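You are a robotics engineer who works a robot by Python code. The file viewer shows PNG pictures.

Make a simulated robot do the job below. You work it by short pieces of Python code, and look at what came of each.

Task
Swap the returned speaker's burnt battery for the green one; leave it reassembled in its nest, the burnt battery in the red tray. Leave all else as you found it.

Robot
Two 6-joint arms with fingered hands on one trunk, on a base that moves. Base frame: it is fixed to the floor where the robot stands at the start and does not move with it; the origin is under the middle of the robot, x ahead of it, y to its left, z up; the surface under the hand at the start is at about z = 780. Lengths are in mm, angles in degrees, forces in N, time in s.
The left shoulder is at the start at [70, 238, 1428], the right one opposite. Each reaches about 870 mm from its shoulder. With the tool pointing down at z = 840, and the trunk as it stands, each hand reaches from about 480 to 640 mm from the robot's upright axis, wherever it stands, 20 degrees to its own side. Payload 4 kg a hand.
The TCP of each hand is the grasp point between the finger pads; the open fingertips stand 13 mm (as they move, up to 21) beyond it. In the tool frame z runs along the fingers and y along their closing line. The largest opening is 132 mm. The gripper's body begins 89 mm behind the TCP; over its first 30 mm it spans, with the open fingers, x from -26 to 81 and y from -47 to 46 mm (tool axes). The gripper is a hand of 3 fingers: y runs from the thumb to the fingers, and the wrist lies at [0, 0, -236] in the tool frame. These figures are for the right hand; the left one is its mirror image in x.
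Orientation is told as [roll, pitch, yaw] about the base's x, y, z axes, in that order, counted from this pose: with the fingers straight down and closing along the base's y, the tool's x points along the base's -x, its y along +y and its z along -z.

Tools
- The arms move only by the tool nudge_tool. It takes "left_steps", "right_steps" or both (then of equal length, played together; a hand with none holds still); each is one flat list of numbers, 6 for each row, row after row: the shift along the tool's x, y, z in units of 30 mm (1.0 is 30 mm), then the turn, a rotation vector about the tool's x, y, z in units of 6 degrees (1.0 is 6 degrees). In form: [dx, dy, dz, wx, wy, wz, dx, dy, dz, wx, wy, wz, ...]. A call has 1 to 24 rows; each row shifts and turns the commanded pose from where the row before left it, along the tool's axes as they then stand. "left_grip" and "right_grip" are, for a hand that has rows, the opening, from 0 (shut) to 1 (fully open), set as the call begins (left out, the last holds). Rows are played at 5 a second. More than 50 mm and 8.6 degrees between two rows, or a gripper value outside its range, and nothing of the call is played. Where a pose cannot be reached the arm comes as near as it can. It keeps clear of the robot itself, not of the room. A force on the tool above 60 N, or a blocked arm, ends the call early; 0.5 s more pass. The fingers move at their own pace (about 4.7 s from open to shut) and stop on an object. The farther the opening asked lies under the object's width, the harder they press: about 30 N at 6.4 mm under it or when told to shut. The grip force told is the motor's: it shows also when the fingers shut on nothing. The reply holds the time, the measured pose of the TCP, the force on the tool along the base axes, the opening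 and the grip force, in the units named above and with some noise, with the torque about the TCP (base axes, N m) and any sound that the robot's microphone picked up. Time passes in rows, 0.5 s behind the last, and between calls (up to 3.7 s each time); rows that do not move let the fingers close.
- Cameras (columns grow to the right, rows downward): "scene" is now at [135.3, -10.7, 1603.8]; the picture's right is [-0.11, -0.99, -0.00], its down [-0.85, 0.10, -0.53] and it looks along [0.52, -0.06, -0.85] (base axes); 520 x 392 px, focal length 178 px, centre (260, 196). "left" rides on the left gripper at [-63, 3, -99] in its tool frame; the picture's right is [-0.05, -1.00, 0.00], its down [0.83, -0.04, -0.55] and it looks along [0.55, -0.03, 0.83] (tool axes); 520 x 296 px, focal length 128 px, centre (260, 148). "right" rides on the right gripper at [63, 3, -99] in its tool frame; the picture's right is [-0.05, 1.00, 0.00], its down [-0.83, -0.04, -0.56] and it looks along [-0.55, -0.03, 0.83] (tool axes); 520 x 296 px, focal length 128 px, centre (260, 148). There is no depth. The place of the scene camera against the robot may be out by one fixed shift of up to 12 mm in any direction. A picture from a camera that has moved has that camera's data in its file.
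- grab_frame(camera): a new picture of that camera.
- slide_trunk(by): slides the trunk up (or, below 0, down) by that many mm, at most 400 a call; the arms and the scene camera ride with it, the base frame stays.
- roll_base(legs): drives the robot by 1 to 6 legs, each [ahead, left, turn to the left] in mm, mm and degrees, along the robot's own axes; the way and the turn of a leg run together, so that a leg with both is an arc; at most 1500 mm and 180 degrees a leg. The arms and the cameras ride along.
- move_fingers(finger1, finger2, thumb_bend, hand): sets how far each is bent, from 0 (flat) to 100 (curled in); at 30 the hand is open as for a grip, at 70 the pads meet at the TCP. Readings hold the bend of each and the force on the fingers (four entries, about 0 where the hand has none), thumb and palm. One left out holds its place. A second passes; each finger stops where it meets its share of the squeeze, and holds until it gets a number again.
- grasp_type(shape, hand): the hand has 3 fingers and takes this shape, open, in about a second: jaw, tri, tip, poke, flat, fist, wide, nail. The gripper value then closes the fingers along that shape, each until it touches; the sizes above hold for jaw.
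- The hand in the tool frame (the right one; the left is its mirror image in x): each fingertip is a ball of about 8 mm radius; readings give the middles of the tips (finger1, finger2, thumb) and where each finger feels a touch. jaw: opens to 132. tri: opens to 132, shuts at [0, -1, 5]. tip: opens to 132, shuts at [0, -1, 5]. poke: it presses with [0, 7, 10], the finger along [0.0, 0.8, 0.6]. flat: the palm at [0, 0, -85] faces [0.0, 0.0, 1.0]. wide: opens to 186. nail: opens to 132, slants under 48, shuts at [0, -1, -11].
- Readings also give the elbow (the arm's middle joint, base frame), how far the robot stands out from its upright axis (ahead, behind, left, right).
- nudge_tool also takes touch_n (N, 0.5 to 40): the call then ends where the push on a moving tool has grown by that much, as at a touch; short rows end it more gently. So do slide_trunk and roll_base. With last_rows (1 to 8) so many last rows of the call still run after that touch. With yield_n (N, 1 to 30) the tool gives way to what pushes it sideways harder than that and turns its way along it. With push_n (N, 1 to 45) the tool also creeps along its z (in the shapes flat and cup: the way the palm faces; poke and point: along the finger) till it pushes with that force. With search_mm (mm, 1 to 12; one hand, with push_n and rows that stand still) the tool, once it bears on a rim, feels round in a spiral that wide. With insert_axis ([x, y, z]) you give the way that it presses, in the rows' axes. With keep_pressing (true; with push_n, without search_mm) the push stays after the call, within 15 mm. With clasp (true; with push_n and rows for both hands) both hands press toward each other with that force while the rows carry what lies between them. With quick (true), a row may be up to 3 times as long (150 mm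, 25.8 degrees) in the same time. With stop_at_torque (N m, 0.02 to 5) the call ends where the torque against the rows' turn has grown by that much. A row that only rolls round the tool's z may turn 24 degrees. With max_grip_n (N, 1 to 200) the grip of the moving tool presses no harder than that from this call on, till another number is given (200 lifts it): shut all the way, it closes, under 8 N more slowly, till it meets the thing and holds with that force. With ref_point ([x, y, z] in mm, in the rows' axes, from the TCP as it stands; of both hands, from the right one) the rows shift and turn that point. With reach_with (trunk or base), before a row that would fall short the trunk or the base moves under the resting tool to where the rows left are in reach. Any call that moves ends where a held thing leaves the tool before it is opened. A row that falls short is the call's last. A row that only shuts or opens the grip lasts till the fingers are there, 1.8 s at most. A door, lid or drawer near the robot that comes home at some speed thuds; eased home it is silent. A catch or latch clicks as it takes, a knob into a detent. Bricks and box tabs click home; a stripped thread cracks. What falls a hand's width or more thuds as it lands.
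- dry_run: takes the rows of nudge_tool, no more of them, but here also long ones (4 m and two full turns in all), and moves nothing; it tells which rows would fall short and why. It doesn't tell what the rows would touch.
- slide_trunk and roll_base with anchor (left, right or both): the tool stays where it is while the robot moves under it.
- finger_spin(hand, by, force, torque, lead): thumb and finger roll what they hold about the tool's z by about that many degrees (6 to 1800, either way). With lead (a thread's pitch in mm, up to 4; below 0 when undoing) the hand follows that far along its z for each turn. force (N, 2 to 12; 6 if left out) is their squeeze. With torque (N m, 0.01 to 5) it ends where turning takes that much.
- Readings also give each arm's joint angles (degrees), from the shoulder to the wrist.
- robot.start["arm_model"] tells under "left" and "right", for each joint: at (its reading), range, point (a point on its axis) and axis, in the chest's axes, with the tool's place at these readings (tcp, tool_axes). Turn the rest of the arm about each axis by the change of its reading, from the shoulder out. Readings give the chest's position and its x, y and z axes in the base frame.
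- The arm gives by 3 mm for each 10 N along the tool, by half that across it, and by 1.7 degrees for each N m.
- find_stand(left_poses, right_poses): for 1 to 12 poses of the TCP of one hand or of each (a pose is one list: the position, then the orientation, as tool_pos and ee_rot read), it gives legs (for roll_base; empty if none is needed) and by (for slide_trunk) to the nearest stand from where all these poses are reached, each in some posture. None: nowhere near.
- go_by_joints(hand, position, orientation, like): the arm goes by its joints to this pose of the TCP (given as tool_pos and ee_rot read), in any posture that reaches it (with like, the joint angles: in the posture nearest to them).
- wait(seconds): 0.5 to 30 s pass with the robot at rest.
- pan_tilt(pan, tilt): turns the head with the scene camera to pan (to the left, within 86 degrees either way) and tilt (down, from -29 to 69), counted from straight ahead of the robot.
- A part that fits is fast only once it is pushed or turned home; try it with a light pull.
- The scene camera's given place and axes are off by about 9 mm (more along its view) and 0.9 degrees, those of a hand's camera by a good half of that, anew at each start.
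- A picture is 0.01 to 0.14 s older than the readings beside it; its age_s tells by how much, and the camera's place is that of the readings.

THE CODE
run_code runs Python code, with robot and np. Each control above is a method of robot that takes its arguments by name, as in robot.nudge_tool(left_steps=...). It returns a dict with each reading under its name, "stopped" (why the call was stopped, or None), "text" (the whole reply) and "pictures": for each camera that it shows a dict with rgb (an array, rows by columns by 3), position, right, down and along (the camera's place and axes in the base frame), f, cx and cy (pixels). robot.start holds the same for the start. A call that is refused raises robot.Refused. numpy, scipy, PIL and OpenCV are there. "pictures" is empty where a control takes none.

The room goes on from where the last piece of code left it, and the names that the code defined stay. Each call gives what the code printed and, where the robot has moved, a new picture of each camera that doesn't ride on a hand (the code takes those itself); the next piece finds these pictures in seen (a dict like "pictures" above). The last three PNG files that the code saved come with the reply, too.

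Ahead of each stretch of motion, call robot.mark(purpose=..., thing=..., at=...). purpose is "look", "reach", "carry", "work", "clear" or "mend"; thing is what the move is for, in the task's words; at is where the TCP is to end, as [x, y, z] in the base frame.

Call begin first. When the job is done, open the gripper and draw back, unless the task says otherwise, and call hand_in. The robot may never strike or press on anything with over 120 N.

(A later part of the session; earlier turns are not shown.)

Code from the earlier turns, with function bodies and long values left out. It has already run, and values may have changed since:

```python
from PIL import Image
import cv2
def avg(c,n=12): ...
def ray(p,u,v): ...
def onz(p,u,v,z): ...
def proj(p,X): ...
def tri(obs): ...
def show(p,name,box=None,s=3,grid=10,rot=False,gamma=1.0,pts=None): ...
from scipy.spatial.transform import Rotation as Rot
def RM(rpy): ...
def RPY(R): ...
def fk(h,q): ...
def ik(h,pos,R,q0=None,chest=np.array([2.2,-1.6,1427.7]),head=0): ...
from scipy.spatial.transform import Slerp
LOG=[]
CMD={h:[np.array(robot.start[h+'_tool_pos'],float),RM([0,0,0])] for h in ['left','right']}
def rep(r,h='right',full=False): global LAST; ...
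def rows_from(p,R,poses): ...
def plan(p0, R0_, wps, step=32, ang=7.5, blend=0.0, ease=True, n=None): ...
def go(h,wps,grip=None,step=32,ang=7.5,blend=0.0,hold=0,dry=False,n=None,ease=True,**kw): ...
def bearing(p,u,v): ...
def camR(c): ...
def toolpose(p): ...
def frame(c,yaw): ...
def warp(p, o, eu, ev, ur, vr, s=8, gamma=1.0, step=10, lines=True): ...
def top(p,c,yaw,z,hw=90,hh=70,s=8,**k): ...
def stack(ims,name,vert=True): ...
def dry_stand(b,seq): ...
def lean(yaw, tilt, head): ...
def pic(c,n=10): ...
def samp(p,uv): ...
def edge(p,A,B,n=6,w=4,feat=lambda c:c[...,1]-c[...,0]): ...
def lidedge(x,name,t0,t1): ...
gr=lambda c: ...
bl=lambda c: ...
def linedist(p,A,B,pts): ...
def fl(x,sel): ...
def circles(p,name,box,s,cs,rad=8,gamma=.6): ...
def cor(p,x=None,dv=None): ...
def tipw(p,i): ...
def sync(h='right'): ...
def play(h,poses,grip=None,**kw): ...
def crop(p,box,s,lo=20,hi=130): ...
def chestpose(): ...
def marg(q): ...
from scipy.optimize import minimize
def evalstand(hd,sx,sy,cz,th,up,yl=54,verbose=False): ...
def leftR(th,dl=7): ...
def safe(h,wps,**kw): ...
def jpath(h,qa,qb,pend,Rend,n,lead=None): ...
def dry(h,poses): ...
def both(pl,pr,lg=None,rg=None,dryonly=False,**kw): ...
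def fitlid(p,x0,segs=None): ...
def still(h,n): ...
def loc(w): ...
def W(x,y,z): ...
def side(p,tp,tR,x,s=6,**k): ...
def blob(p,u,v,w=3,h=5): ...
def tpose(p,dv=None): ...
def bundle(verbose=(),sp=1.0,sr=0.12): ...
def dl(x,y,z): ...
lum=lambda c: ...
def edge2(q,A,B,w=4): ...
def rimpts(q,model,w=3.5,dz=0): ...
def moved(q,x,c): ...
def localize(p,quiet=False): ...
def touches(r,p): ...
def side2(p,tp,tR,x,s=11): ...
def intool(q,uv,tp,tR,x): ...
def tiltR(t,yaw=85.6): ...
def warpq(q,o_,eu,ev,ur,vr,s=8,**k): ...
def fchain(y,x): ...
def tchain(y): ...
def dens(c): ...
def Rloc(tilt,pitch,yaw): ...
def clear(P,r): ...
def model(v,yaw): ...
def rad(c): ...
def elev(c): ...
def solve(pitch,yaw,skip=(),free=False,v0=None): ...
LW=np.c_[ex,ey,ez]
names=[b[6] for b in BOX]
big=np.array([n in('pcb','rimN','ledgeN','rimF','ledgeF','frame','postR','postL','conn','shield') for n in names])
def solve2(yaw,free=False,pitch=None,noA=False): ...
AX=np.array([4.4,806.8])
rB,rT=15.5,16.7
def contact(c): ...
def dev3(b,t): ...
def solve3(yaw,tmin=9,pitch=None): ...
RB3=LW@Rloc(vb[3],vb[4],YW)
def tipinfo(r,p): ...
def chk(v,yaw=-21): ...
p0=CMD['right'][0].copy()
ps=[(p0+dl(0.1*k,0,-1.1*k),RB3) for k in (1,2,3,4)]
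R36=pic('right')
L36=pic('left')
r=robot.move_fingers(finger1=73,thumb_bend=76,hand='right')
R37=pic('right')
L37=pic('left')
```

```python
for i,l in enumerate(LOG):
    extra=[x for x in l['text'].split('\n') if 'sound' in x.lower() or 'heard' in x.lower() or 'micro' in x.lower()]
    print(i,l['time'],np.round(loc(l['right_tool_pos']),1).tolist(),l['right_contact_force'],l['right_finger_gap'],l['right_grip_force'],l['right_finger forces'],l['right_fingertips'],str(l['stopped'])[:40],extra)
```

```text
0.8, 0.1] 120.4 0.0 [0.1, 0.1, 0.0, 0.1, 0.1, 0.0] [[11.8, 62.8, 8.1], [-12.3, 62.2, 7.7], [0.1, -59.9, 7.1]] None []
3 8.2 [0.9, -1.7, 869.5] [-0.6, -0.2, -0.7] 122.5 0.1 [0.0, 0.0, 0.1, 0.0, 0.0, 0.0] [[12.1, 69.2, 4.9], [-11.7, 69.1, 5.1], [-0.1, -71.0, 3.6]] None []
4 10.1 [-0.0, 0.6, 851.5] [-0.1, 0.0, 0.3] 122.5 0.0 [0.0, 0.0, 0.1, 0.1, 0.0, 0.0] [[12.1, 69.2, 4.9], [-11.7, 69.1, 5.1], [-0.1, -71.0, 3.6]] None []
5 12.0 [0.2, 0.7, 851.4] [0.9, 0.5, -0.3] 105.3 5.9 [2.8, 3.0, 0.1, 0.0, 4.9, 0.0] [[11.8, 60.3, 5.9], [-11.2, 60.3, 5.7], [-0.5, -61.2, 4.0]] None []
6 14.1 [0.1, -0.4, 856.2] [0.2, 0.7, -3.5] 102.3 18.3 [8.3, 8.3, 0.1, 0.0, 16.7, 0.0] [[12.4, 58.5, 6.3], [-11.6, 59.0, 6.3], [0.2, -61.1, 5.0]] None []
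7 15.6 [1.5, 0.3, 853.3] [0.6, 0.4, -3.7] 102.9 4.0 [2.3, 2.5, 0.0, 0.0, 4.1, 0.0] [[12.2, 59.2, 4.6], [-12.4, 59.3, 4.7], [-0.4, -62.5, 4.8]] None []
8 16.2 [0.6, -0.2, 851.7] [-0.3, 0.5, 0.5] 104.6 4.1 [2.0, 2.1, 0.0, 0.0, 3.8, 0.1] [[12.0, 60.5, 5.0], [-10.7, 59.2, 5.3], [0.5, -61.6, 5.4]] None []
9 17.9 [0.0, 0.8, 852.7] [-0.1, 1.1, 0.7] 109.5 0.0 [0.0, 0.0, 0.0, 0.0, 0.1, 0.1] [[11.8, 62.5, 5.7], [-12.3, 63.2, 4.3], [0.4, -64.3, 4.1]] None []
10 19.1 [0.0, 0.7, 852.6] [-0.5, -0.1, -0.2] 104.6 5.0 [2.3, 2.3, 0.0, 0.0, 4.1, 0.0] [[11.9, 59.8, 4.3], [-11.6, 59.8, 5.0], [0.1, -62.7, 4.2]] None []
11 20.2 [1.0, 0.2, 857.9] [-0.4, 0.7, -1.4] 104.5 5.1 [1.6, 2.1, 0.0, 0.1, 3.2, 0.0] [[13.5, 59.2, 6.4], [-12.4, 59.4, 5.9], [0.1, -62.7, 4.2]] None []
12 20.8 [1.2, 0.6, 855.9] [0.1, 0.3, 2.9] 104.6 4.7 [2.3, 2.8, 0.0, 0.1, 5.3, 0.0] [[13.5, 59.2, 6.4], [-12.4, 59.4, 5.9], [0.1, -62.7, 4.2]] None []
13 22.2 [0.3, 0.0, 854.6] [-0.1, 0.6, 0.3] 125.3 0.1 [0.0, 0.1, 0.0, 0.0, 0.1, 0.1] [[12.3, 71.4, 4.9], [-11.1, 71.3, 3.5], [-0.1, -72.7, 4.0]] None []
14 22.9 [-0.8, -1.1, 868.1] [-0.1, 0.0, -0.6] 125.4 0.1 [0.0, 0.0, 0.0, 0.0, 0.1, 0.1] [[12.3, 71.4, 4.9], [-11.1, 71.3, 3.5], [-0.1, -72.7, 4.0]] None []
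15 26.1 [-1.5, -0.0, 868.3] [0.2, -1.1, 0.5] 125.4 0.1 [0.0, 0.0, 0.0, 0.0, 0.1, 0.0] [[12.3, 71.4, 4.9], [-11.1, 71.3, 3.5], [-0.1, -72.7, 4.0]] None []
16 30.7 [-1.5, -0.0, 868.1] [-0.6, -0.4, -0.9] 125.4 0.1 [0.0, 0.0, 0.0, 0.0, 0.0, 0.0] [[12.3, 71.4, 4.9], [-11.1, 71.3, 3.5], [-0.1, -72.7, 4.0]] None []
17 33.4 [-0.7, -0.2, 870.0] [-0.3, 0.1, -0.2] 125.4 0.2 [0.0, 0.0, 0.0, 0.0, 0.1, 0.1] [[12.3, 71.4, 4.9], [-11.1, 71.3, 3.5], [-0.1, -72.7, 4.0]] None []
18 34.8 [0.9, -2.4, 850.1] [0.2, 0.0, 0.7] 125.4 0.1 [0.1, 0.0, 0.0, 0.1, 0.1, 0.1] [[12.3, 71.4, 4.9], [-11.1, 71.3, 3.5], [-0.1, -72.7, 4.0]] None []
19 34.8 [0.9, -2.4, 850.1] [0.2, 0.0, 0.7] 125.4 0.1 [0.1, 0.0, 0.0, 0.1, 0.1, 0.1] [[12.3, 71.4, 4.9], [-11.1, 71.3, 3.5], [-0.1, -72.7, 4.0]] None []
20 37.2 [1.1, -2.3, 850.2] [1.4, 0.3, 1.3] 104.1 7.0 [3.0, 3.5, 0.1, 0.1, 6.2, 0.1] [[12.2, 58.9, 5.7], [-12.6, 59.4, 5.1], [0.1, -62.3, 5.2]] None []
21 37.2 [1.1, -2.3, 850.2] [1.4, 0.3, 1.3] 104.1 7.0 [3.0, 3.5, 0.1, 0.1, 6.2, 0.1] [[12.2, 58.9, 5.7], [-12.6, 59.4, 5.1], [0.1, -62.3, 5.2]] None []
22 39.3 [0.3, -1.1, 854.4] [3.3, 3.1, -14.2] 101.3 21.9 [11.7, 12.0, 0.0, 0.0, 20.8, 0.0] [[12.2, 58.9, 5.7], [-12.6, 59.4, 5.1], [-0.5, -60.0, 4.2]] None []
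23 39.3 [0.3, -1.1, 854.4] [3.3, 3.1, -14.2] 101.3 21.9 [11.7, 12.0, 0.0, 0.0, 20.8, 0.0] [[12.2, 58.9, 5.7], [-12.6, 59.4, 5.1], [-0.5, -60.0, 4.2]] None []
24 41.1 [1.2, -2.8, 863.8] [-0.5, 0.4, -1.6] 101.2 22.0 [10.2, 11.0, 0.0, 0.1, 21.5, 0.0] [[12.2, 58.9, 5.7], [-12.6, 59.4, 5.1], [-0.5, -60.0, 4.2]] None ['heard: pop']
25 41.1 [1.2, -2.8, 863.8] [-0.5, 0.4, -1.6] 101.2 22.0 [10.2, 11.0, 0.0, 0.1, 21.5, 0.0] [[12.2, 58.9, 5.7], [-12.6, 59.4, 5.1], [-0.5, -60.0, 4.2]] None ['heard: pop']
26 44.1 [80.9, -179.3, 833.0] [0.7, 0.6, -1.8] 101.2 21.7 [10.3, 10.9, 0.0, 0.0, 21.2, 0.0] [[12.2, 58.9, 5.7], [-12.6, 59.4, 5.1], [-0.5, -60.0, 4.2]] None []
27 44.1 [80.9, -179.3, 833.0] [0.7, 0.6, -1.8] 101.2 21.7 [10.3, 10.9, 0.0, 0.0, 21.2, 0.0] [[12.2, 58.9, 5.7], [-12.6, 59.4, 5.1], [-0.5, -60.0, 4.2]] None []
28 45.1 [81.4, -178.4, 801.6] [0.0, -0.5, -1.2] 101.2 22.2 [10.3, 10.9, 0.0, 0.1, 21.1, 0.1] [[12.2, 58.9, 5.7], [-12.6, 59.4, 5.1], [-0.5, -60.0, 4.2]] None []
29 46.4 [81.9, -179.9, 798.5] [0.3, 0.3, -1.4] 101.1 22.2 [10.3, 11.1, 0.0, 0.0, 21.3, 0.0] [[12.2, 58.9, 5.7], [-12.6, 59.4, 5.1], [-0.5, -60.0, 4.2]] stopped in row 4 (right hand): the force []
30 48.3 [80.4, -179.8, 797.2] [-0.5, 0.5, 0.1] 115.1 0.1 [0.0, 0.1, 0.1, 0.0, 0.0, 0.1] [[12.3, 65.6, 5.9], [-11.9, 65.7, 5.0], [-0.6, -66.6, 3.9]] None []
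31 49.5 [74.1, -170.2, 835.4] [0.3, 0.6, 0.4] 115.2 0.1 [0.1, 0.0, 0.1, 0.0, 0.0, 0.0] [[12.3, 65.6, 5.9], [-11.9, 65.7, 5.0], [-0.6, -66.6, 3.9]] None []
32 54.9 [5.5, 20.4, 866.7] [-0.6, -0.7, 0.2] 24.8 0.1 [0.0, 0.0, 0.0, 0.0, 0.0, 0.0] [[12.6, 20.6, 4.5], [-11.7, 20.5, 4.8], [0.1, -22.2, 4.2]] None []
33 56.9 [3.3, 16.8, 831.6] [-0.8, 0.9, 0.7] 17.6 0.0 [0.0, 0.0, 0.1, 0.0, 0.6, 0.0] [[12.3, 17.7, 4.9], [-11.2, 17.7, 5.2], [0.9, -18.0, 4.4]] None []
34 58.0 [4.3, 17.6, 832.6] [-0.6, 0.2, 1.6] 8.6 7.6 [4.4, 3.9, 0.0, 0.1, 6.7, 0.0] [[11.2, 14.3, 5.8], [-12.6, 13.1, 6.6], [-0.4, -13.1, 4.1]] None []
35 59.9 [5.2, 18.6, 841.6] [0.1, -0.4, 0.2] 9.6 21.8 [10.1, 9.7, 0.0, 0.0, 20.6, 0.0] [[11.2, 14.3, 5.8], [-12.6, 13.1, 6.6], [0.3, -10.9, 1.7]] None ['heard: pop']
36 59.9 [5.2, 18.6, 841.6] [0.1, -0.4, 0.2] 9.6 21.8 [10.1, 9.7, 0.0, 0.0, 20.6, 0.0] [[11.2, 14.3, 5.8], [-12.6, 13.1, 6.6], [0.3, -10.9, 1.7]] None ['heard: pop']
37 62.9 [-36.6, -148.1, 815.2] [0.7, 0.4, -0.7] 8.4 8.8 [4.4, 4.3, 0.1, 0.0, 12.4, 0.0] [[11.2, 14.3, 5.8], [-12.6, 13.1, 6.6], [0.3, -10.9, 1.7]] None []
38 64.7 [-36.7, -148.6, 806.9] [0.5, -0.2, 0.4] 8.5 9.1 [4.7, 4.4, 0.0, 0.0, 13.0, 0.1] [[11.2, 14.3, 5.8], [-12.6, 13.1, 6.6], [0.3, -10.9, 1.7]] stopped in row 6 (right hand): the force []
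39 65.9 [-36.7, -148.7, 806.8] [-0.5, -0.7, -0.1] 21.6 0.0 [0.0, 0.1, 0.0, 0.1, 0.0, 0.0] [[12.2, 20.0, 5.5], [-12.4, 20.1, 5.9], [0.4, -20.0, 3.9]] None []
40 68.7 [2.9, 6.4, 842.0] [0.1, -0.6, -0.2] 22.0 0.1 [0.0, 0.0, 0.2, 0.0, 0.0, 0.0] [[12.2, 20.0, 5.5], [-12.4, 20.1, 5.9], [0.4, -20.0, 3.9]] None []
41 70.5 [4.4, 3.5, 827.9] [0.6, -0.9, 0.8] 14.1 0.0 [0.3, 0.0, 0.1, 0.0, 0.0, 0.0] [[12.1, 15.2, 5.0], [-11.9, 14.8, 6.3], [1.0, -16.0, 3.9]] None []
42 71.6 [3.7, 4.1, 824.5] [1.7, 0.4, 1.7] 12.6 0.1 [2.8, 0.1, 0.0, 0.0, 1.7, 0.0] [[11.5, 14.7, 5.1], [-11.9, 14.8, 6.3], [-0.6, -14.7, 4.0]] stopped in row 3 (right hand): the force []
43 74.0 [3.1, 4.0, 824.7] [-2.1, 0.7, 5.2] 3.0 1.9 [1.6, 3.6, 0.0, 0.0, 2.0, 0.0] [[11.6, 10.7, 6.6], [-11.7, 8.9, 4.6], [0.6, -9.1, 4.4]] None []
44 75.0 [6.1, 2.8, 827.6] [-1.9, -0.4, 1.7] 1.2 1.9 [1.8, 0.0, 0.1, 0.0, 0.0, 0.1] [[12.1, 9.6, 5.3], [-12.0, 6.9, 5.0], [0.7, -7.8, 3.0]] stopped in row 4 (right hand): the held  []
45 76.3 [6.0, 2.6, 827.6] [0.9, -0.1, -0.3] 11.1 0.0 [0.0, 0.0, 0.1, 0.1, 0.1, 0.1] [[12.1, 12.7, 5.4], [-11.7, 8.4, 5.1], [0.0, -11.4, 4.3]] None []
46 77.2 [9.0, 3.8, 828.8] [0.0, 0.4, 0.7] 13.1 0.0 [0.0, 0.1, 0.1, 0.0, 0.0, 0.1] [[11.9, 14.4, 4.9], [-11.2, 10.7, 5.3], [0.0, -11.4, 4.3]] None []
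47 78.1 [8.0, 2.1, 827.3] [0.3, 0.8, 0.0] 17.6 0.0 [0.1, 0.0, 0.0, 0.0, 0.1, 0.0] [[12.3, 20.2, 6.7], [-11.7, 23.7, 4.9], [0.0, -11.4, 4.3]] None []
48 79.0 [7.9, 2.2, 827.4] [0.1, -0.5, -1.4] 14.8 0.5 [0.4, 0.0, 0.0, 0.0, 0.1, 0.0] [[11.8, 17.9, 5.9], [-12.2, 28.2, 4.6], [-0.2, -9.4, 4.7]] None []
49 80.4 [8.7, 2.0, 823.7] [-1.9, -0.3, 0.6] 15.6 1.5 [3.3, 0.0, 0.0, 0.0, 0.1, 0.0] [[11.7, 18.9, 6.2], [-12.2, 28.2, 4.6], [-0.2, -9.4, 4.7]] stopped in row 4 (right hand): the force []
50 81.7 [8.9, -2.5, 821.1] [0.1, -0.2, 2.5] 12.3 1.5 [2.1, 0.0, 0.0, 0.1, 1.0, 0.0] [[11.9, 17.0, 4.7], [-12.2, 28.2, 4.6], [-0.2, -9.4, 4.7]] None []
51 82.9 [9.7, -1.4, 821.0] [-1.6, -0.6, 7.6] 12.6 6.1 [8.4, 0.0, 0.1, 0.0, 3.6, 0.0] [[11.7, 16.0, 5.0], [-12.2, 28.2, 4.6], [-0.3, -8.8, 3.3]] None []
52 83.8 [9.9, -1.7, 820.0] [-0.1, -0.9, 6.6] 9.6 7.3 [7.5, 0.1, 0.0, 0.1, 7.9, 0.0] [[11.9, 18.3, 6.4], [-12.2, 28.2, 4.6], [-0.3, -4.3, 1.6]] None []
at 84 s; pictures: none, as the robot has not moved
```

```python
print(big)
chk([9.37,-1.84,820.37,9.2,17,16,28.2,8.8])
def solve4(yaw,w=0.5,ymin=-11.5):
    def cons(v):
        B,A_,T_=model(v,yaw);return np.r_[clear(dens(B),7.0+2.8*big),clear(dens(T_),8.0+1.2*big),-1.5-B[0][1],T_[0][1]-ymin,v[5:7]-8,v[7]-9,clear(dens(A_),7.8+1.6*big),rad(A_[0])-16.5,25-v[4]]
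    def eq(v):
        B,A_,T_=model(v,yaw);return np.r_[rad(B[0])-15.2,rad(T_[0])-16.5]
    def obj(v):
        B,A_,T_=model(v,yaw);return w*elev(B[0])+(1-w)*elev(T_[0])
    best=None
    for y0,t0,p0_,a0 in [(-2,7,18,28),(-3,10,8,28),(-3,5,12,10),(-3,5,0,35),(-3,5,22,10)]:
        s=minimize(obj,[8,y0,821,t0,p0_,19,a0,9],constraints=[dict(type='ineq',fun=cons),dict(type='eq',fun=eq)],method='SLSQP',options=dict(maxiter=150))
        if s.success and(best is None or s.fun<best.fun): best=s
    s=best or s;v=s.x;B,A_,T_=model(v,yaw);print('yaw',yaw,s.success,'y B,A,T',np.round([B[0][1],A_[0][1],T_[0][1]],1));chk(v,yaw);return v
for yaw in (-21,-28,-35,-42,-50): solve4(yaw)
```

```text
[ True  True  True  True  True  True  True False False False False False False  True  True  True False False]
[9.4, -1.8, 820.4, 9.2, 17.0, 16.0, 28.2, 8.8] elev 17 36 gap -1.7 0.2 dev 26.4 ['B rimN 1.0,ledgeN 2.5', 'A clipN 0.7,drvL 4.6', 'T pcb 0.0,conn 1.1']
yaw -21 True y B,A,T [-6.1 21.9 -5. ]
[9.5, -2.0, 818.8, 8.6, 4.6, 17.8, 33.5, 9.0] elev 12 32 gap -0.3 -0.2 dev 22.5 ['B rimN 0.4,ledgeN 1.6', 'A clipN 0.1,postL 0.5', 'T pcb -0.3,conn 2.8']
yaw -28 True y B,A,T [-1.5 25.6 -4.8]
[5.6, 1.1, 819.1, 8.1, 14.6, 12.7, 27.1, 14.3] elev 14 30 gap -0.3 -0.2 dev 24.6 ['B rimN 0.4,ledgeN 1.7', 'A drvL -0.0,clipN 0.0', 'T pcb -0.3,conn -0.3']
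yaw -35 True y B,A,T [-1.5 26.9 -7.6]
[2.6, 2.1, 820.4, 9.2, 11.7, 8.0, 24.4, 18.0] elev 20 36 gap -0.3 -0.2 dev 34.5 ['B rimN 0.4,ledgeN 1.9', 'A drvL -0.0,clipN -0.0', 'T conn -0.3,red 1.5']
yaw -42 True y B,A,T [-1.5 31.4 -9.3]
[4.5, 1.4, 821.3, 6.0, 5.6, 8.0, 30.8, 16.5] elev 29 39 gap -0.3 -0.2 dev 43.1 ['B clipN 2.6,postL 4.4', 'A drvL 0.0,clipN 0.0', 'T conn -0.3,red 0.0']
yaw -50 True y B,A,T [ -1.5  35.9 -10.5]
[6.0, -3.8, 823.9, 16.4, 3.5, 12.3, 41.0, 9.0] elev 29 60 gap -0.3 -0.2 dev 54.1 ['B rimN 2.4,clipN 2.4', 'A drvL 0.0,clipN 1.9', 'T red 0.0,conn 5.3']
at 84 s; pictures: none, as the robot has not moved
```

```python
def solve5(yaw,tmin=12,ymin=-9):
    def cons(v):
        B,A_,T_=model(v,yaw);return np.r_[clear(dens(B),7.0+3.2*big),clear(dens(T_),8.0+1.7*big),-1.8-B[0][1],T_[0][1]-ymin,B[0][1]-ymin,v[5]-11.5,v[6]-8,v[7]-tmin,clear(dens(A_),7.3+2.1*big),rad(A_[0])-17,25-v[4]]
    def eq(v):
        B,A_,T_=model(v,yaw);return np.r_[rad(B[0])-15.0,rad(T_[0])-16.3]
    def obj(v):
        B,A_,T_=model(v,yaw);return .5*dev3(B[0],T_[0])+.25*(elev(B[0])+elev(T_[0]))
    best=None
    for y0,t0,p0_,a0 in [(-2,7,18,28),(-3,10,8,28),(-3,5,0,35)]:
        s=minimize(obj,[8,y0,821,t0,p0_,15,a0,13],constraints=[dict(type='ineq',fun=cons),dict(type='eq',fun=eq)],method='SLSQP',options=dict(maxiter=150))
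        if s.success and(best is None or s.fun<best.fun): best=s
    s=best or s;v=s.x;B,A_,T_=model(v,yaw);print('yaw',yaw,s.success,'B,A,T',np.round([B[0],A_[0],T_[0]],1).tolist());chk(v,yaw);return v
VV={yaw:solve5(yaw) for yaw in (-18,-21,-23,-25,-27,-29)}
```

```text
yaw -18 True B,A,T [[-9.8, -7.1, 811.7], [-14.9, 19.6, 814.9], [17.7, -4.1, 816.3]]
[5.8, -0.9, 819.8, 6.4, 7.9, 13.2, 26.5, 12.0] elev 19 36 gap -0.5 -0.4 dev 29.2 ['B rimN 0.8,ledgeN 2.0', 'A clipN 0.0,postL 2.2', 'T pcb 0.2,conn 3.5']
yaw -21 True B,A,T [[-9.9, -8.6, 811.5], [-15.0, 19.0, 813.8], [17.9, -7.0, 816.0]]
[6.2, -3.0, 819.4, 6.8, 6.1, 13.4, 28.2, 12.0] elev 18 34 gap -0.5 -0.4 dev 26.8 ['B rimN 0.8,ledgeN 2.0', 'A clipN -0.5,postL 2.0', 'T pcb 0.2,conn 1.1']
yaw -23 True B,A,T [[-9.9, -5.1, 811.2], [-15.6, 23.3, 812.8], [18.0, -4.5, 815.8]]
[6.5, -0.0, 819.0, 7.1, 4.7, 13.6, 30.0, 12.0] elev 17 33 gap -0.5 -0.4 dev 25.3 ['B rimN 0.8,ledgeN 2.0', 'A drvL -0.5,clipN -0.4', 'T pcb 0.2,conn 3.3']
yaw -25 True B,A,T [[-10.0, -7.1, 810.9], [-16.1, 22.3, 811.8], [18.2, -7.4, 815.5]]
[6.8, -2.5, 818.7, 7.5, 3.3, 13.9, 31.9, 12.0] elev 16 32 gap -0.5 -0.4 dev 24.1 ['B rimN 0.8,ledgeN 1.9', 'A clipN -0.1,drvL 0.2', 'T pcb 0.2,conn 0.8']
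yaw -27 True B,A,T [[-10.1, -3.6, 810.6], [-13.5, 24.7, 815.7], [18.2, -5.8, 815.5]]
[7.0, -0.9, 819.2, 8.3, 11.1, 14.2, 30.3, 12.0] elev 15 32 gap -0.5 -0.4 dev 24.5 ['B rimN 0.8,ledgeN 2.0', 'A clipN -0.5,drvL -0.5', 'T pcb 0.2,conn 0.2']
yaw -29 True B,A,T [[-10.0, -1.8, 810.9], [-11.5, 25.8, 817.0], [18.3, -5.1, 815.2]]
[5.3, 1.2, 819.3, 7.8, 12.8, 11.8, 26.9, 14.4] elev 16 31 gap -0.5 -0.4 dev 26.0 ['B rimN 0.8,ledgeN 2.1', 'A clipN -0.5,drvL -0.5', 'T conn 0.2,pcb 0.2']
at 84 s; pictures: none, as the robot has not moved
```

```python
RB4=LW@Rloc(8,11,-26.5);pt=W(6.2,-0.8,815.9)
p0,R0_=CMD['right']
sl=Slerp([0,1],Rot.from_matrix(np.array([R0_,RB4])))
ps=[(p0+(pt-p0)*s+dl(0,0,h),sl(s).as_matrix()) for s,h in((.3,2.5),(.65,3.2),(.95,2.5),(1,1.2),(1,0))]
if dry('right',ps):
    robot.mark(purpose='reach',thing='burnt battery',at=W(6.6,-0.7,819.3).tolist())
    r=robot.move_fingers(finger1=66,finger2=57,thumb_bend=67.8,hand='right');rep(r)
    r=play('right',ps)
    R38=pic('right');localize(R38);tipinfo(r,R38);touches(r,R38)
    print(r['left_contact_force'],r['right_bend'])
    L38=pic('left');show(R38,'r38.png',(190,70,370,200),5);show(L38,'l38.png',(200,50,340,160),6)
```

```text
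5 rows; max 2.8 mm 2.7 deg; every row is in reach
right fingertips at the last pose, as now bent (base frame): [[500.0, -159.0, 807.0], [504.0, -134.0, 814.0], [524.0, -162.0, 816.0]]
t 85.1 stopped: None
   tool_pos=[521.2, -161.5, 820.5] | ee_rot=[-2.1, -19.0, 63.3] | contact_force=[-3.7, -1.0, 8.5] | torque=[-0.07, -0.08, -0.12] | finger_gap=13.9 | grip_force=5.1 | finger forces=[3.2, 0.1, 0.1, 0.0, 7.4, 0.0] | fingertips=[[11.4, 16.6, 6.4], [-11.7, 30.8, 4.5], [0.2, -9.7, 3.5]] | joint angles=[29.2, -1.4, 0.0, 80.4, 14.7, -98.4, -148.7]
   > left_mean force: [2.59, -0.3, 0.59]
   > left_touch: [[-11.8, 55.3, 4.4], [13.4, 57.8, 6.5], [-0.4, -53.7, 5.3]]
   > right_mean force: [-5.01, 0.32, 8.13]
   > right_touch: [[9.7, 11.0, 8.7], -, [-0.2, -26.7, -7.1]]
t 86.6 stopped: None
   tool_pos=[520.5, -160.8, 819.4] | ee_rot=[-2.0, -13.5, 58.2] | contact_force=[-1.6, -1.5, 6.8] | torque=[0.1, 0.03, -0.05] | finger_gap=15.2 | grip_force=4.5 | finger forces=[0.4, 5.1, 0.0, 0.1, 3.6, 0.1] | fingertips=[[11.8, 14.7, 4.9], [-12.7, 29.6, 6.2], [-0.4, -13.7, 1.9]] | joint angles=[30.2, -4.6, 0.0, 79.8, 6.2, -100.5, -144.2]
   > left_touch: [[-10.8, 55.1, 5.0], [12.2, 57.8, 5.7], [-0.3, -52.8, 5.5]]
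   > right_touch: [[8.5, 8.4, 9.2], [-13.3, 38.7, 4.4], [-2.9, -28.0, -5.9]]
   > right joints allow a turn about the tool's z of: [310.0, -20.0]
cam tool [ 521.8 -159.5  821.1] [-2.16, -13.74, 58.27] minus reading [1.3 1.3 1.7] minus cmd [2.1 1.2 5.2]
tcp local [6.95, -1.42, 820.2] rpy [-1.98, -13.47, 58.14] n 67 med 0.13 shift [-1.44, -1.86, -0.89, -0.13, 0.3, -0.09] cmd local [  6.2  -0.8 815.9]
  B [-10.6  -3.9 812.2] elev 20 gap 0.5
  A [-12.8  24.5 816.1] elev 29 gap 4.1
  T [ 19.5  -7.1 818.9] elev 39 gap 2.7
  touch local [ -3.   -3.1 809. ]
  touch local [-20.8  28.9 817.7]
  touch local [ 32.2 -13.  827.5]
[0.6, 0.6, 0.5] [66.0, 57.0, 66.0]
at 87 s; pictures: scene, r38.png, l38.png
```

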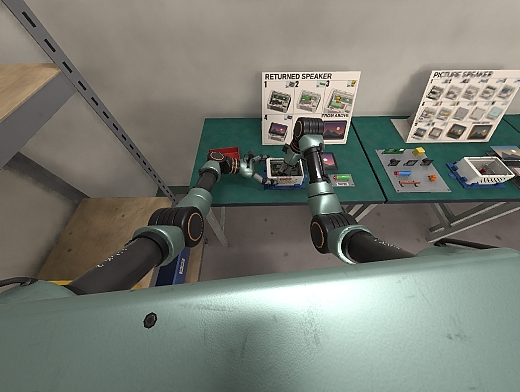

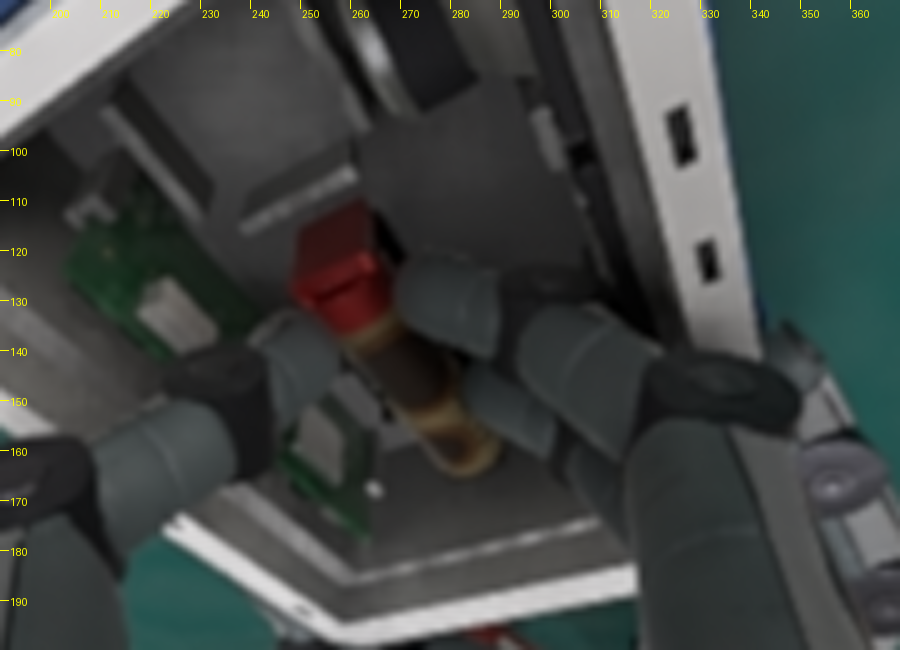

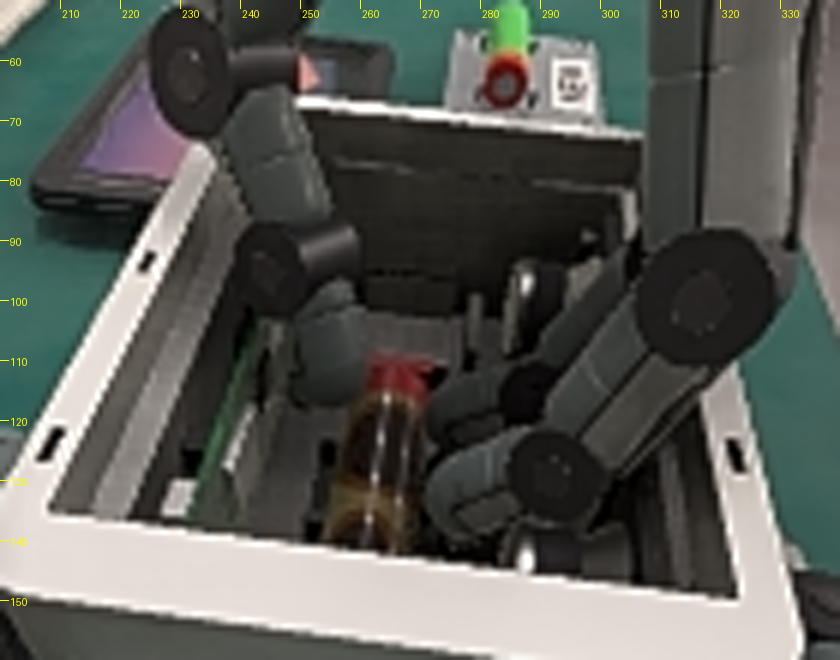

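```python
r=robot.move_fingers(finger1=69.5,finger2=59,thumb_bend=70.5,hand='right');rep(r)
R39=pic('right');localize(R39);tipinfo(r,R39);touches(r,R39)
print(r['left_contact_force'],r['right_bend'])
L39=pic('left');show(R39,'r39.png',(190,70,370,200),5);show(L39,'l39.png',(200,50,340,160),6)
```

```text
t 87.5 stopped: None
   tool_pos=[519.1, -160.1, 821.3] | ee_rot=[-2.0, -13.5, 58.6] | contact_force=[-4.7, -1.4, 9.8] | torque=[-0.01, 0.05, 0.13] | finger_gap=11.5 | grip_force=9.9 | finger forces=[4.8, 5.3, 0.0, 0.1, 9.7, 0.0] | fingertips=[[12.0, 12.5, 7.0], [-12.1, 26.3, 5.0], [0.0, -11.4, 5.6]] | joint angles=[30.2, -4.8, 0.0, 79.8, 6.0, -100.8, -144.5]
   > left_mean force: [1.64, 0.67, -0.07]
   > left_touch: [[-10.9, 55.5, 5.3], [12.1, 57.1, 4.1], [0.4, -53.2, 4.8]]
   > right_mean force: [-2.81, -2.31, 9.29]
   > right_touch: [[9.9, 7.5, 9.8], [-15.6, 25.6, 14.8], [3.1, -7.8, 9.0]]
cam tool [ 520.3 -159.3  821.9] [-2.25, -13.58, 58.57] minus reading [1.2 0.8 0.6] minus cmd [0.7 1.4 6. ]
tcp local [6.08, -1.02, 821.06] rpy [-2.02, -13.29, 58.39] n 71 med 0.15 shift [-0.83, -1.59, -0.79, -0.13, 0.35, -0.13] cmd local [  6.2  -0.8 815.9]
  B [ -9.4  -4.4 811.1] elev 17 gap -1.1
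  A [-11.3  22.5 818.1] elev 36 gap 3.8
  T [ 17.   -5.2 816. ] elev 36 gap -1.1
  touch local [ -3.6  -4.3 809. ]
  touch local [ -7.8  27.1 809.4]
  touch local [ 12.9  -5.6 811.9]
[3.0, -0.5, -0.2] [67.0, 59.0, 70.0]
at 88 s; pictures: scene, r39.png, l39.png
```

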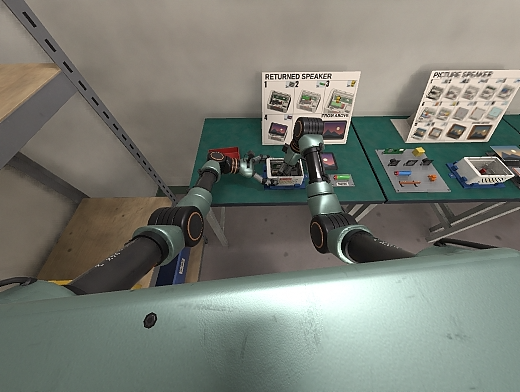

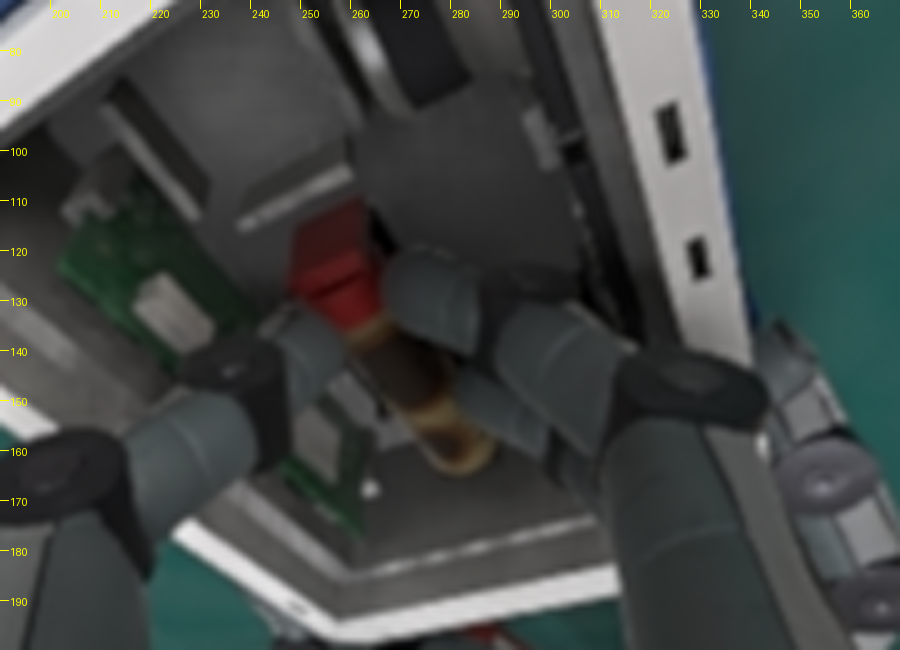

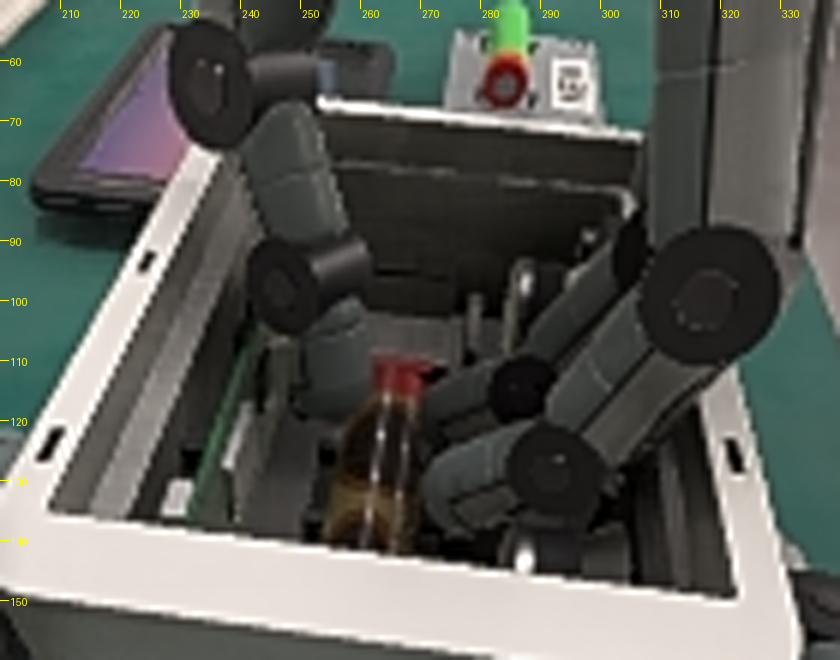

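```python
p0=CMD['right'][0].copy()
ps=[(p0+dl(x,0,z),RB4) for x,z in((0.8,0),(1.6,0.3),(2.2,1.2),(2.4,2.4),(2.4,3.6),(2.4,4.8),(2.4,6))]
robot.mark(purpose='work',thing='burnt battery',at=ps[-1][0].tolist())
r=play('right',ps,max_grip_n=30)
R40=pic('right');localize(R40);tipinfo(r,R40);touches(r,R40)
print(r['left_contact_force'],r['right_bend'])
L40=pic('left');show(R40,'r40.png',(190,70,370,200),5);show(L40,'l40.png',(200,50,340,160),6)
```

```text
t 89.4 stopped: None
   tool_pos=[521.0, -160.6, 823.3] | ee_rot=[-1.7, -13.2, 58.3] | contact_force=[-2.5, -2.2, 1.8] | torque=[-0.07, 0.04, -0.01] | finger_gap=10.7 | grip_force=3.9 | finger forces=[4.7, 0.1, 0.0, 0.0, 3.3, 0.0] | fingertips=[[12.6, 13.1, 5.9], [-12.6, 21.9, 4.4], [0.7, -10.2, 5.8]] | joint angles=[30.8, -4.8, 0.0, 79.4, 5.9, -101.2, -144.2]
   > left_touch: [[-11.3, 54.9, 4.6], [11.9, 56.3, 5.5], [0.0, -52.3, 4.2]]
   > right_touch: [[8.7, 8.4, 11.2], -, [4.0, -6.0, 10.7]]
   > right joints allow a turn about the tool's z of: [310.0, -20.0]
cam tool [ 523.8 -159.   822.8] [-1.9, -13.23, 58.27] minus reading [ 2.8  1.6 -0.5] minus cmd [1.8 1.9 0.9]
tcp local [7.08, -0.76, 823.09] rpy [-1.7, -13.05, 58.34] n 72 med 0.14 shift [-3.3, -1.74, 0.31, -0.05, 0.26, 0.12] cmd local [  8.6  -0.8 821.9]
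  B [ -9.4  -4.6 814.1] elev 28 gap 0.1
  A [ -6.2  21.1 821. ] elev 53 gap 2.3
  T [ 16.6  -5.  817.6] elev 42 gap -0.4
  touch local [ -2.8  -2.4 810. ]
  touch local [ 12.   -5.  811.9]
[0.9, 0.9, 0.4] [67.0, 62.0, 70.0]
at 89 s; pictures: scene, r40.png, l40.png
```

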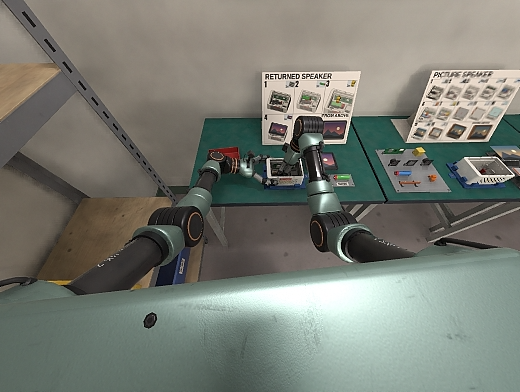

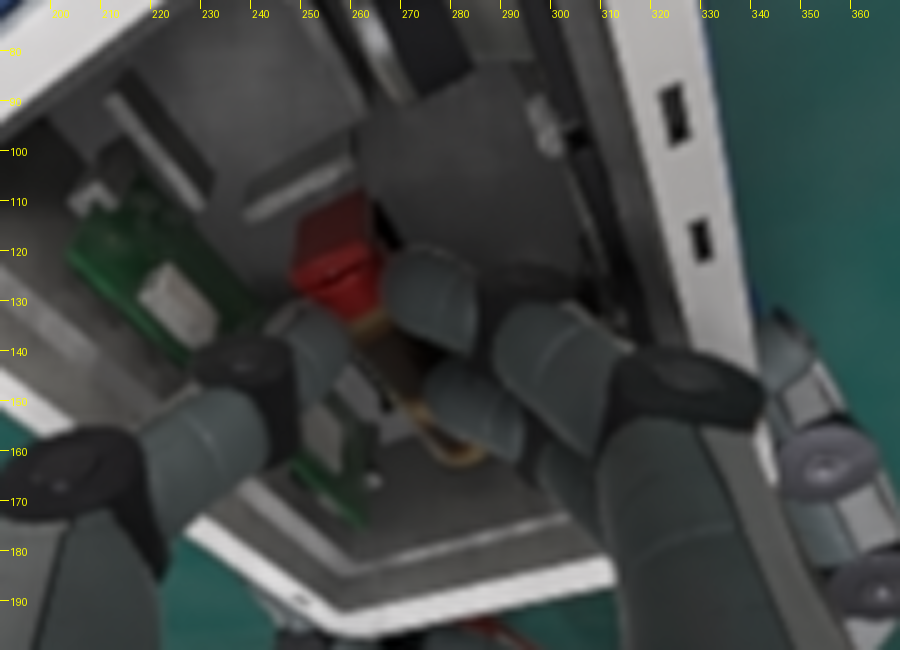

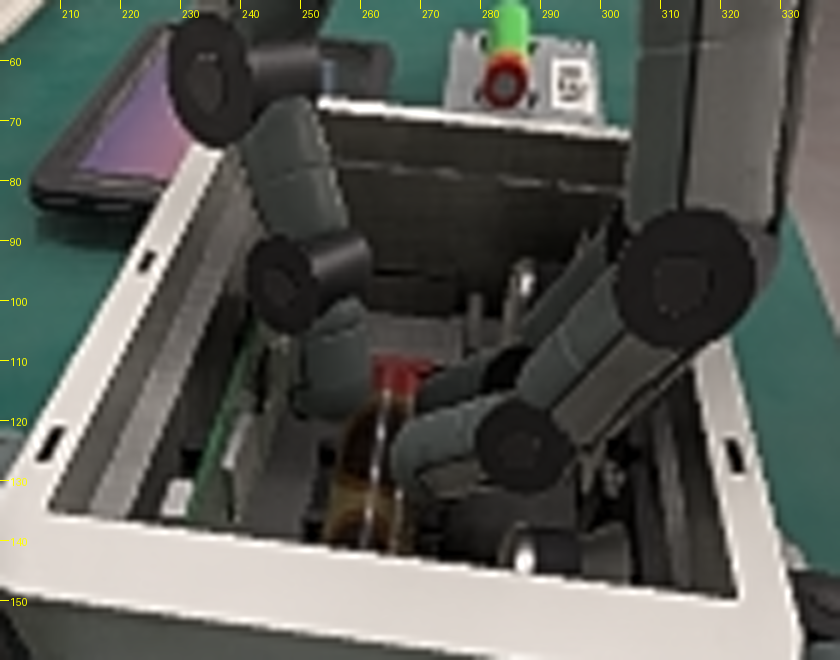

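```python
def crops(ps,box,s,name,gamma=0.6):
    out=[]
    for p in ps:
        a=np.clip(np.asarray(p['rgb']).astype(np.float32),0,255)[box[1]:box[3],box[0]:box[2]];a=255*(a/255)**gamma
        a=cv2.resize(a,None,fx=s,fy=s,interpolation=cv2.INTER_CUBIC)
        a[::5*s,::4]=(255,255,0);a[::4,::5*s]=(255,255,0);out.append(a)
    Image.fromarray(np.clip(np.hstack(out),0,255).astype(np.uint8)).save(name)
crops([L38,L39,L40],(243,100,283,140),11,'cl.png');crops([R38,R39,R40],(238,108,288,158),9,'cr.png')
g=robot.grab_frame(camera='right');print([k for k in g if k!='pictures'],g['text'][:600])
```

```text
['stopped', 'text', 'taken'] taken
at 89 s; pictures: cl.png, cr.png
```

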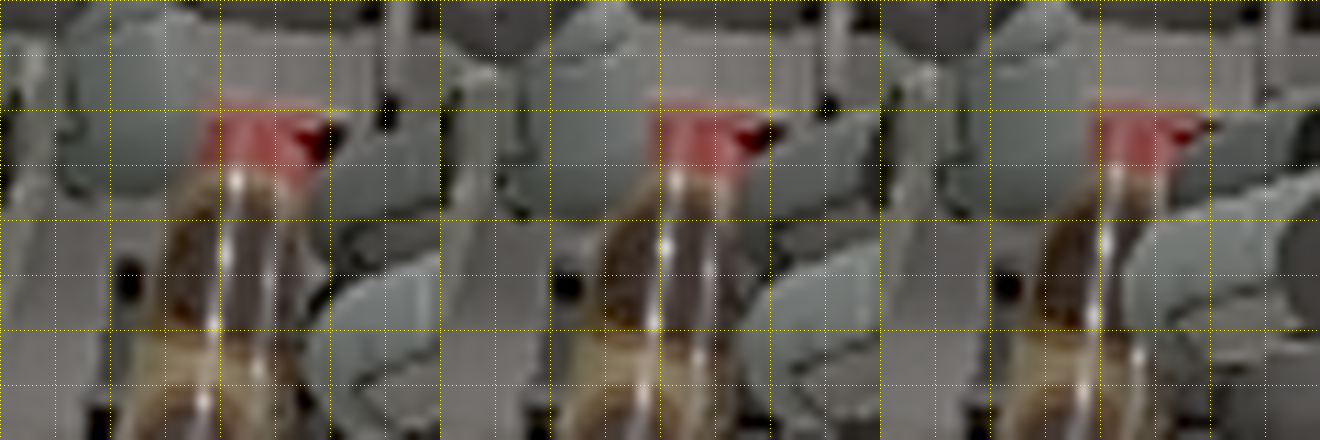

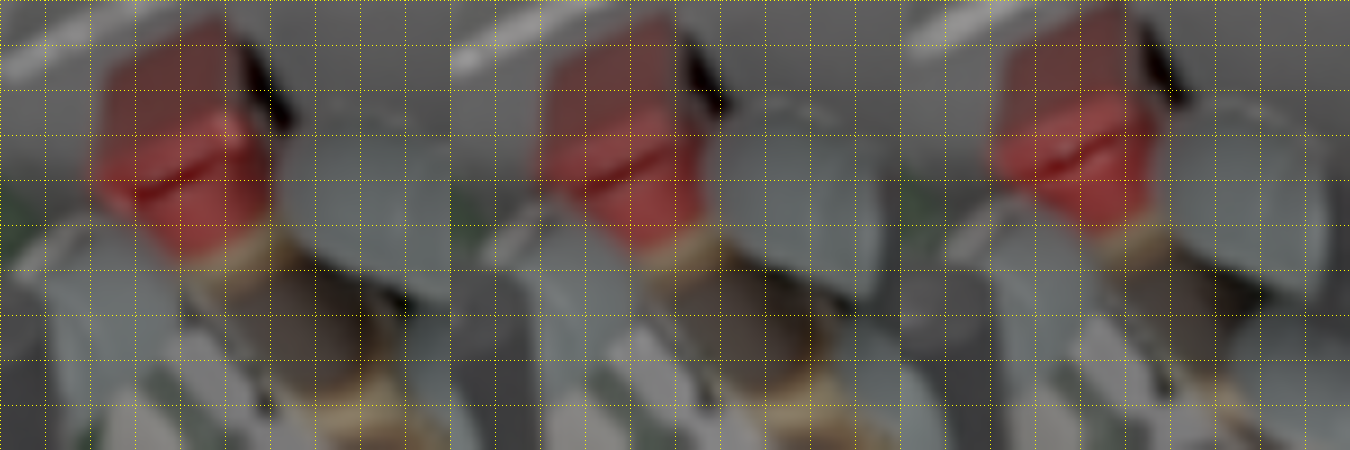

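```python
r=robot.move_fingers(finger1=76,thumb_bend=75,hand='right');rep(r)
R41=pic('right');localize(R41);tipinfo(r,R41);touches(r,R41)
print(r['left_contact_force'],r['right_bend'])
L41=pic('left');crops([L39,L40,L41],(243,100,283,140),11,'cl.png');crops([R39,R40,R41],(238,108,288,158),9,'cr.png')
```

```text
t 90.7 stopped: None
   tool_pos=[521.4, -159.9, 822.1] | ee_rot=[-1.6, -13.3, 58.4] | contact_force=[-5.0, 0.1, 1.5] | torque=[-0.02, 0.04, 0.12] | finger_gap=8.3 | grip_force=10.2 | finger forces=[11.1, 1.2, 0.0, 0.0, 8.0, 0.0] | fingertips=[[11.4, 11.9, 5.0], [-11.4, 26.9, 4.8], [0.0, -6.9, 1.2]] | joint angles=[30.8, -4.8, 0.0, 79.3, 6.1, -101.1, -144.4]
   > left_mean force: [0.78, 0.92, 0.5]
   > left_touch: [[-10.8, 55.8, 4.4], [12.1, 55.8, 4.9], [0.0, -53.3, 5.3]]
   > right_mean force: [-3.44, -1.1, 1.05]
   > right_touch: [[6.9, 9.1, 13.0], [-14.8, 26.9, 14.0], [4.5, -6.7, 11.1]]
cam tool [ 521.7 -158.7  822.9] [-1.8, -13.37, 58.41] minus reading [0.3 1.2 0.8] minus cmd [-0.3  2.2  1. ]
tcp local [7.56, 0.03, 822.21] rpy [-1.62, -13.09, 58.42] n 71 med 0.13 shift [-0.64, -1.27, -0.67, -0.15, 0.29, 0.05] cmd local [  8.6  -0.8 821.9]
  B [ -7.4  -3.5 814.4] elev 33 gap -1.4
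  A [-10.7  23.1 819.4] elev 40 gap 4.2
  T [ 13.8  -2.9 821.2] elev 57 gap 0.6
  touch local [ -1.9   0.7 807.7]
  touch local [ -8.   27.8 811.2]
  touch local [ 12.9  -4.9 810.6]
[1.7, 0.5, 0.3] [67.0, 58.0, 69.0]
at 91 s; pictures: scene, cl.png, cr.png
```

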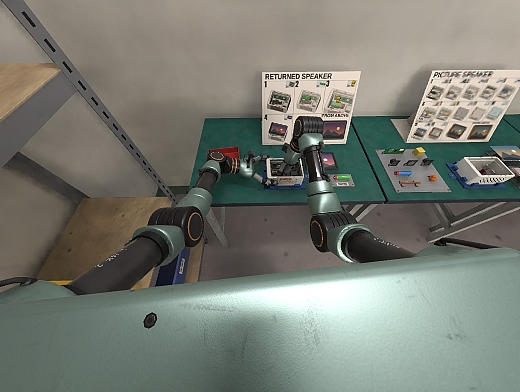

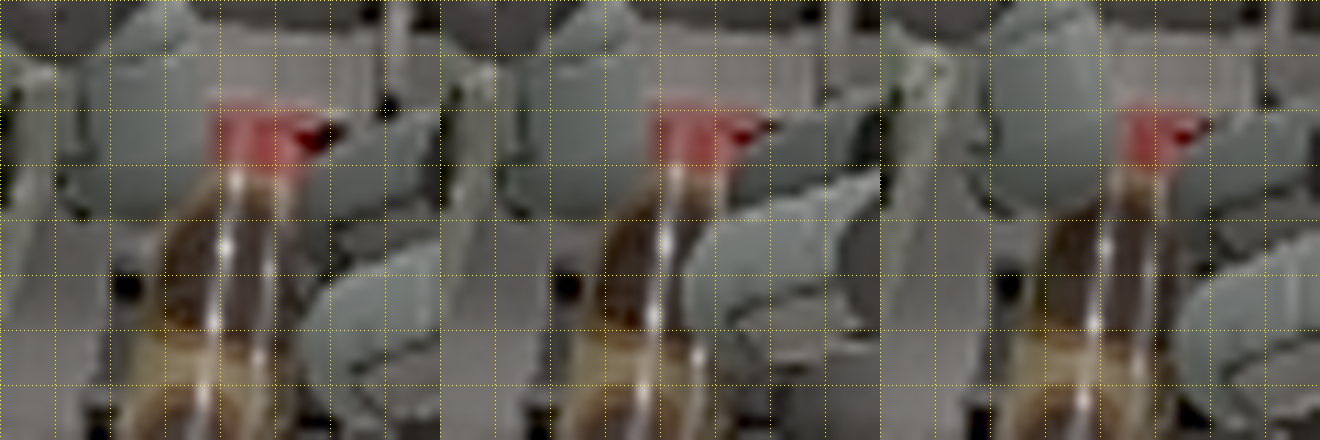

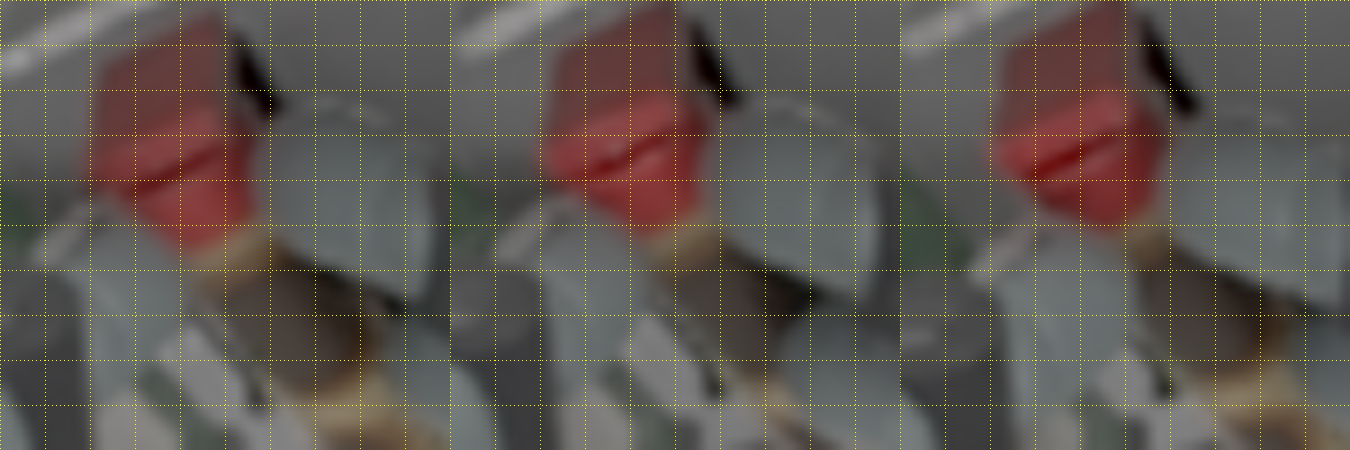

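```python
p0=CMD['right'][0].copy()
ps=[(p0+dl(0.2*k,0,0.9*k),RB4) for k in (1,2,3,4)];ps+=ps[-1:]*2
r=play('right',ps)
R42=pic('right');localize(R42);tipinfo(r,R42);touches(r,R42)
print(r['left_contact_force'],r['right_bend'])
L42=pic('left');crops([L40,L41,L42],(243,100,283,140),11,'cl.png');crops([R40,R41,R42],(238,108,288,158),9,'cr.png');show(L42,'l42.png',(200,50,340,160),6)
```

```text
t 92.0 stopped: None
   tool_pos=[521.3, -159.6, 822.8] | ee_rot=[-1.6, -13.2, 58.3] | contact_force=[-3.6, 0.1, -3.9] | torque=[-0.01, 0.07, 0.06] | finger_gap=7.7 | grip_force=7.5 | finger forces=[9.2, 0.0, 0.0, 0.0, 5.5, 0.0] | fingertips=[[12.3, 13.3, 5.2], [-12.1, 22.2, 2.9], [0.0, -6.9, 1.2]] | joint angles=[30.9, -4.8, 0.0, 79.5, 6.0, -101.4, -144.2]
   > left_mean force: [0.4, 0.61, 1.78]
   > left_touch: [[-10.7, 55.1, 5.4], [12.3, 55.9, 4.7], [0.1, -52.4, 5.9]]
   > right_mean force: [-3.52, 0.05, -3.79]
   > right_touch: [[7.8, 11.4, 13.4], -, [5.5, -6.7, 11.2]]
   > right joints allow a turn about the tool's z of: [310.0, -20.0]
cam tool [ 521.7 -159.6  823.6] [-1.86, -13.24, 58.39] minus reading [0.4 0.  0.8] minus cmd [-1.1  1.4 -1.9]
tcp local [7.82, -0.18, 823.39] rpy [-1.47, -13.02, 58.3] n 70 med 0.11 shift [-0.41, -0.66, -0.21, 0.01, 0.44, 0.0] cmd local [  9.4  -0.8 825.5]
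  B [ -8.8  -3.8 815.2] elev 33 gap 0.1
  A [ -6.2  21.1 822.7] elev 56 gap 3.6
  T [ 14.1  -3.1 822.4] elev 58 gap 1.7
  touch local [ -4.1   0.8 808.3]
  touch local [ 12.7  -5.9 811.4]
[0.8, 1.5, 1.1] [67.0, 62.0, 69.0]
at 92 s; pictures: scene, cl.png, cr.png, l42.png
```

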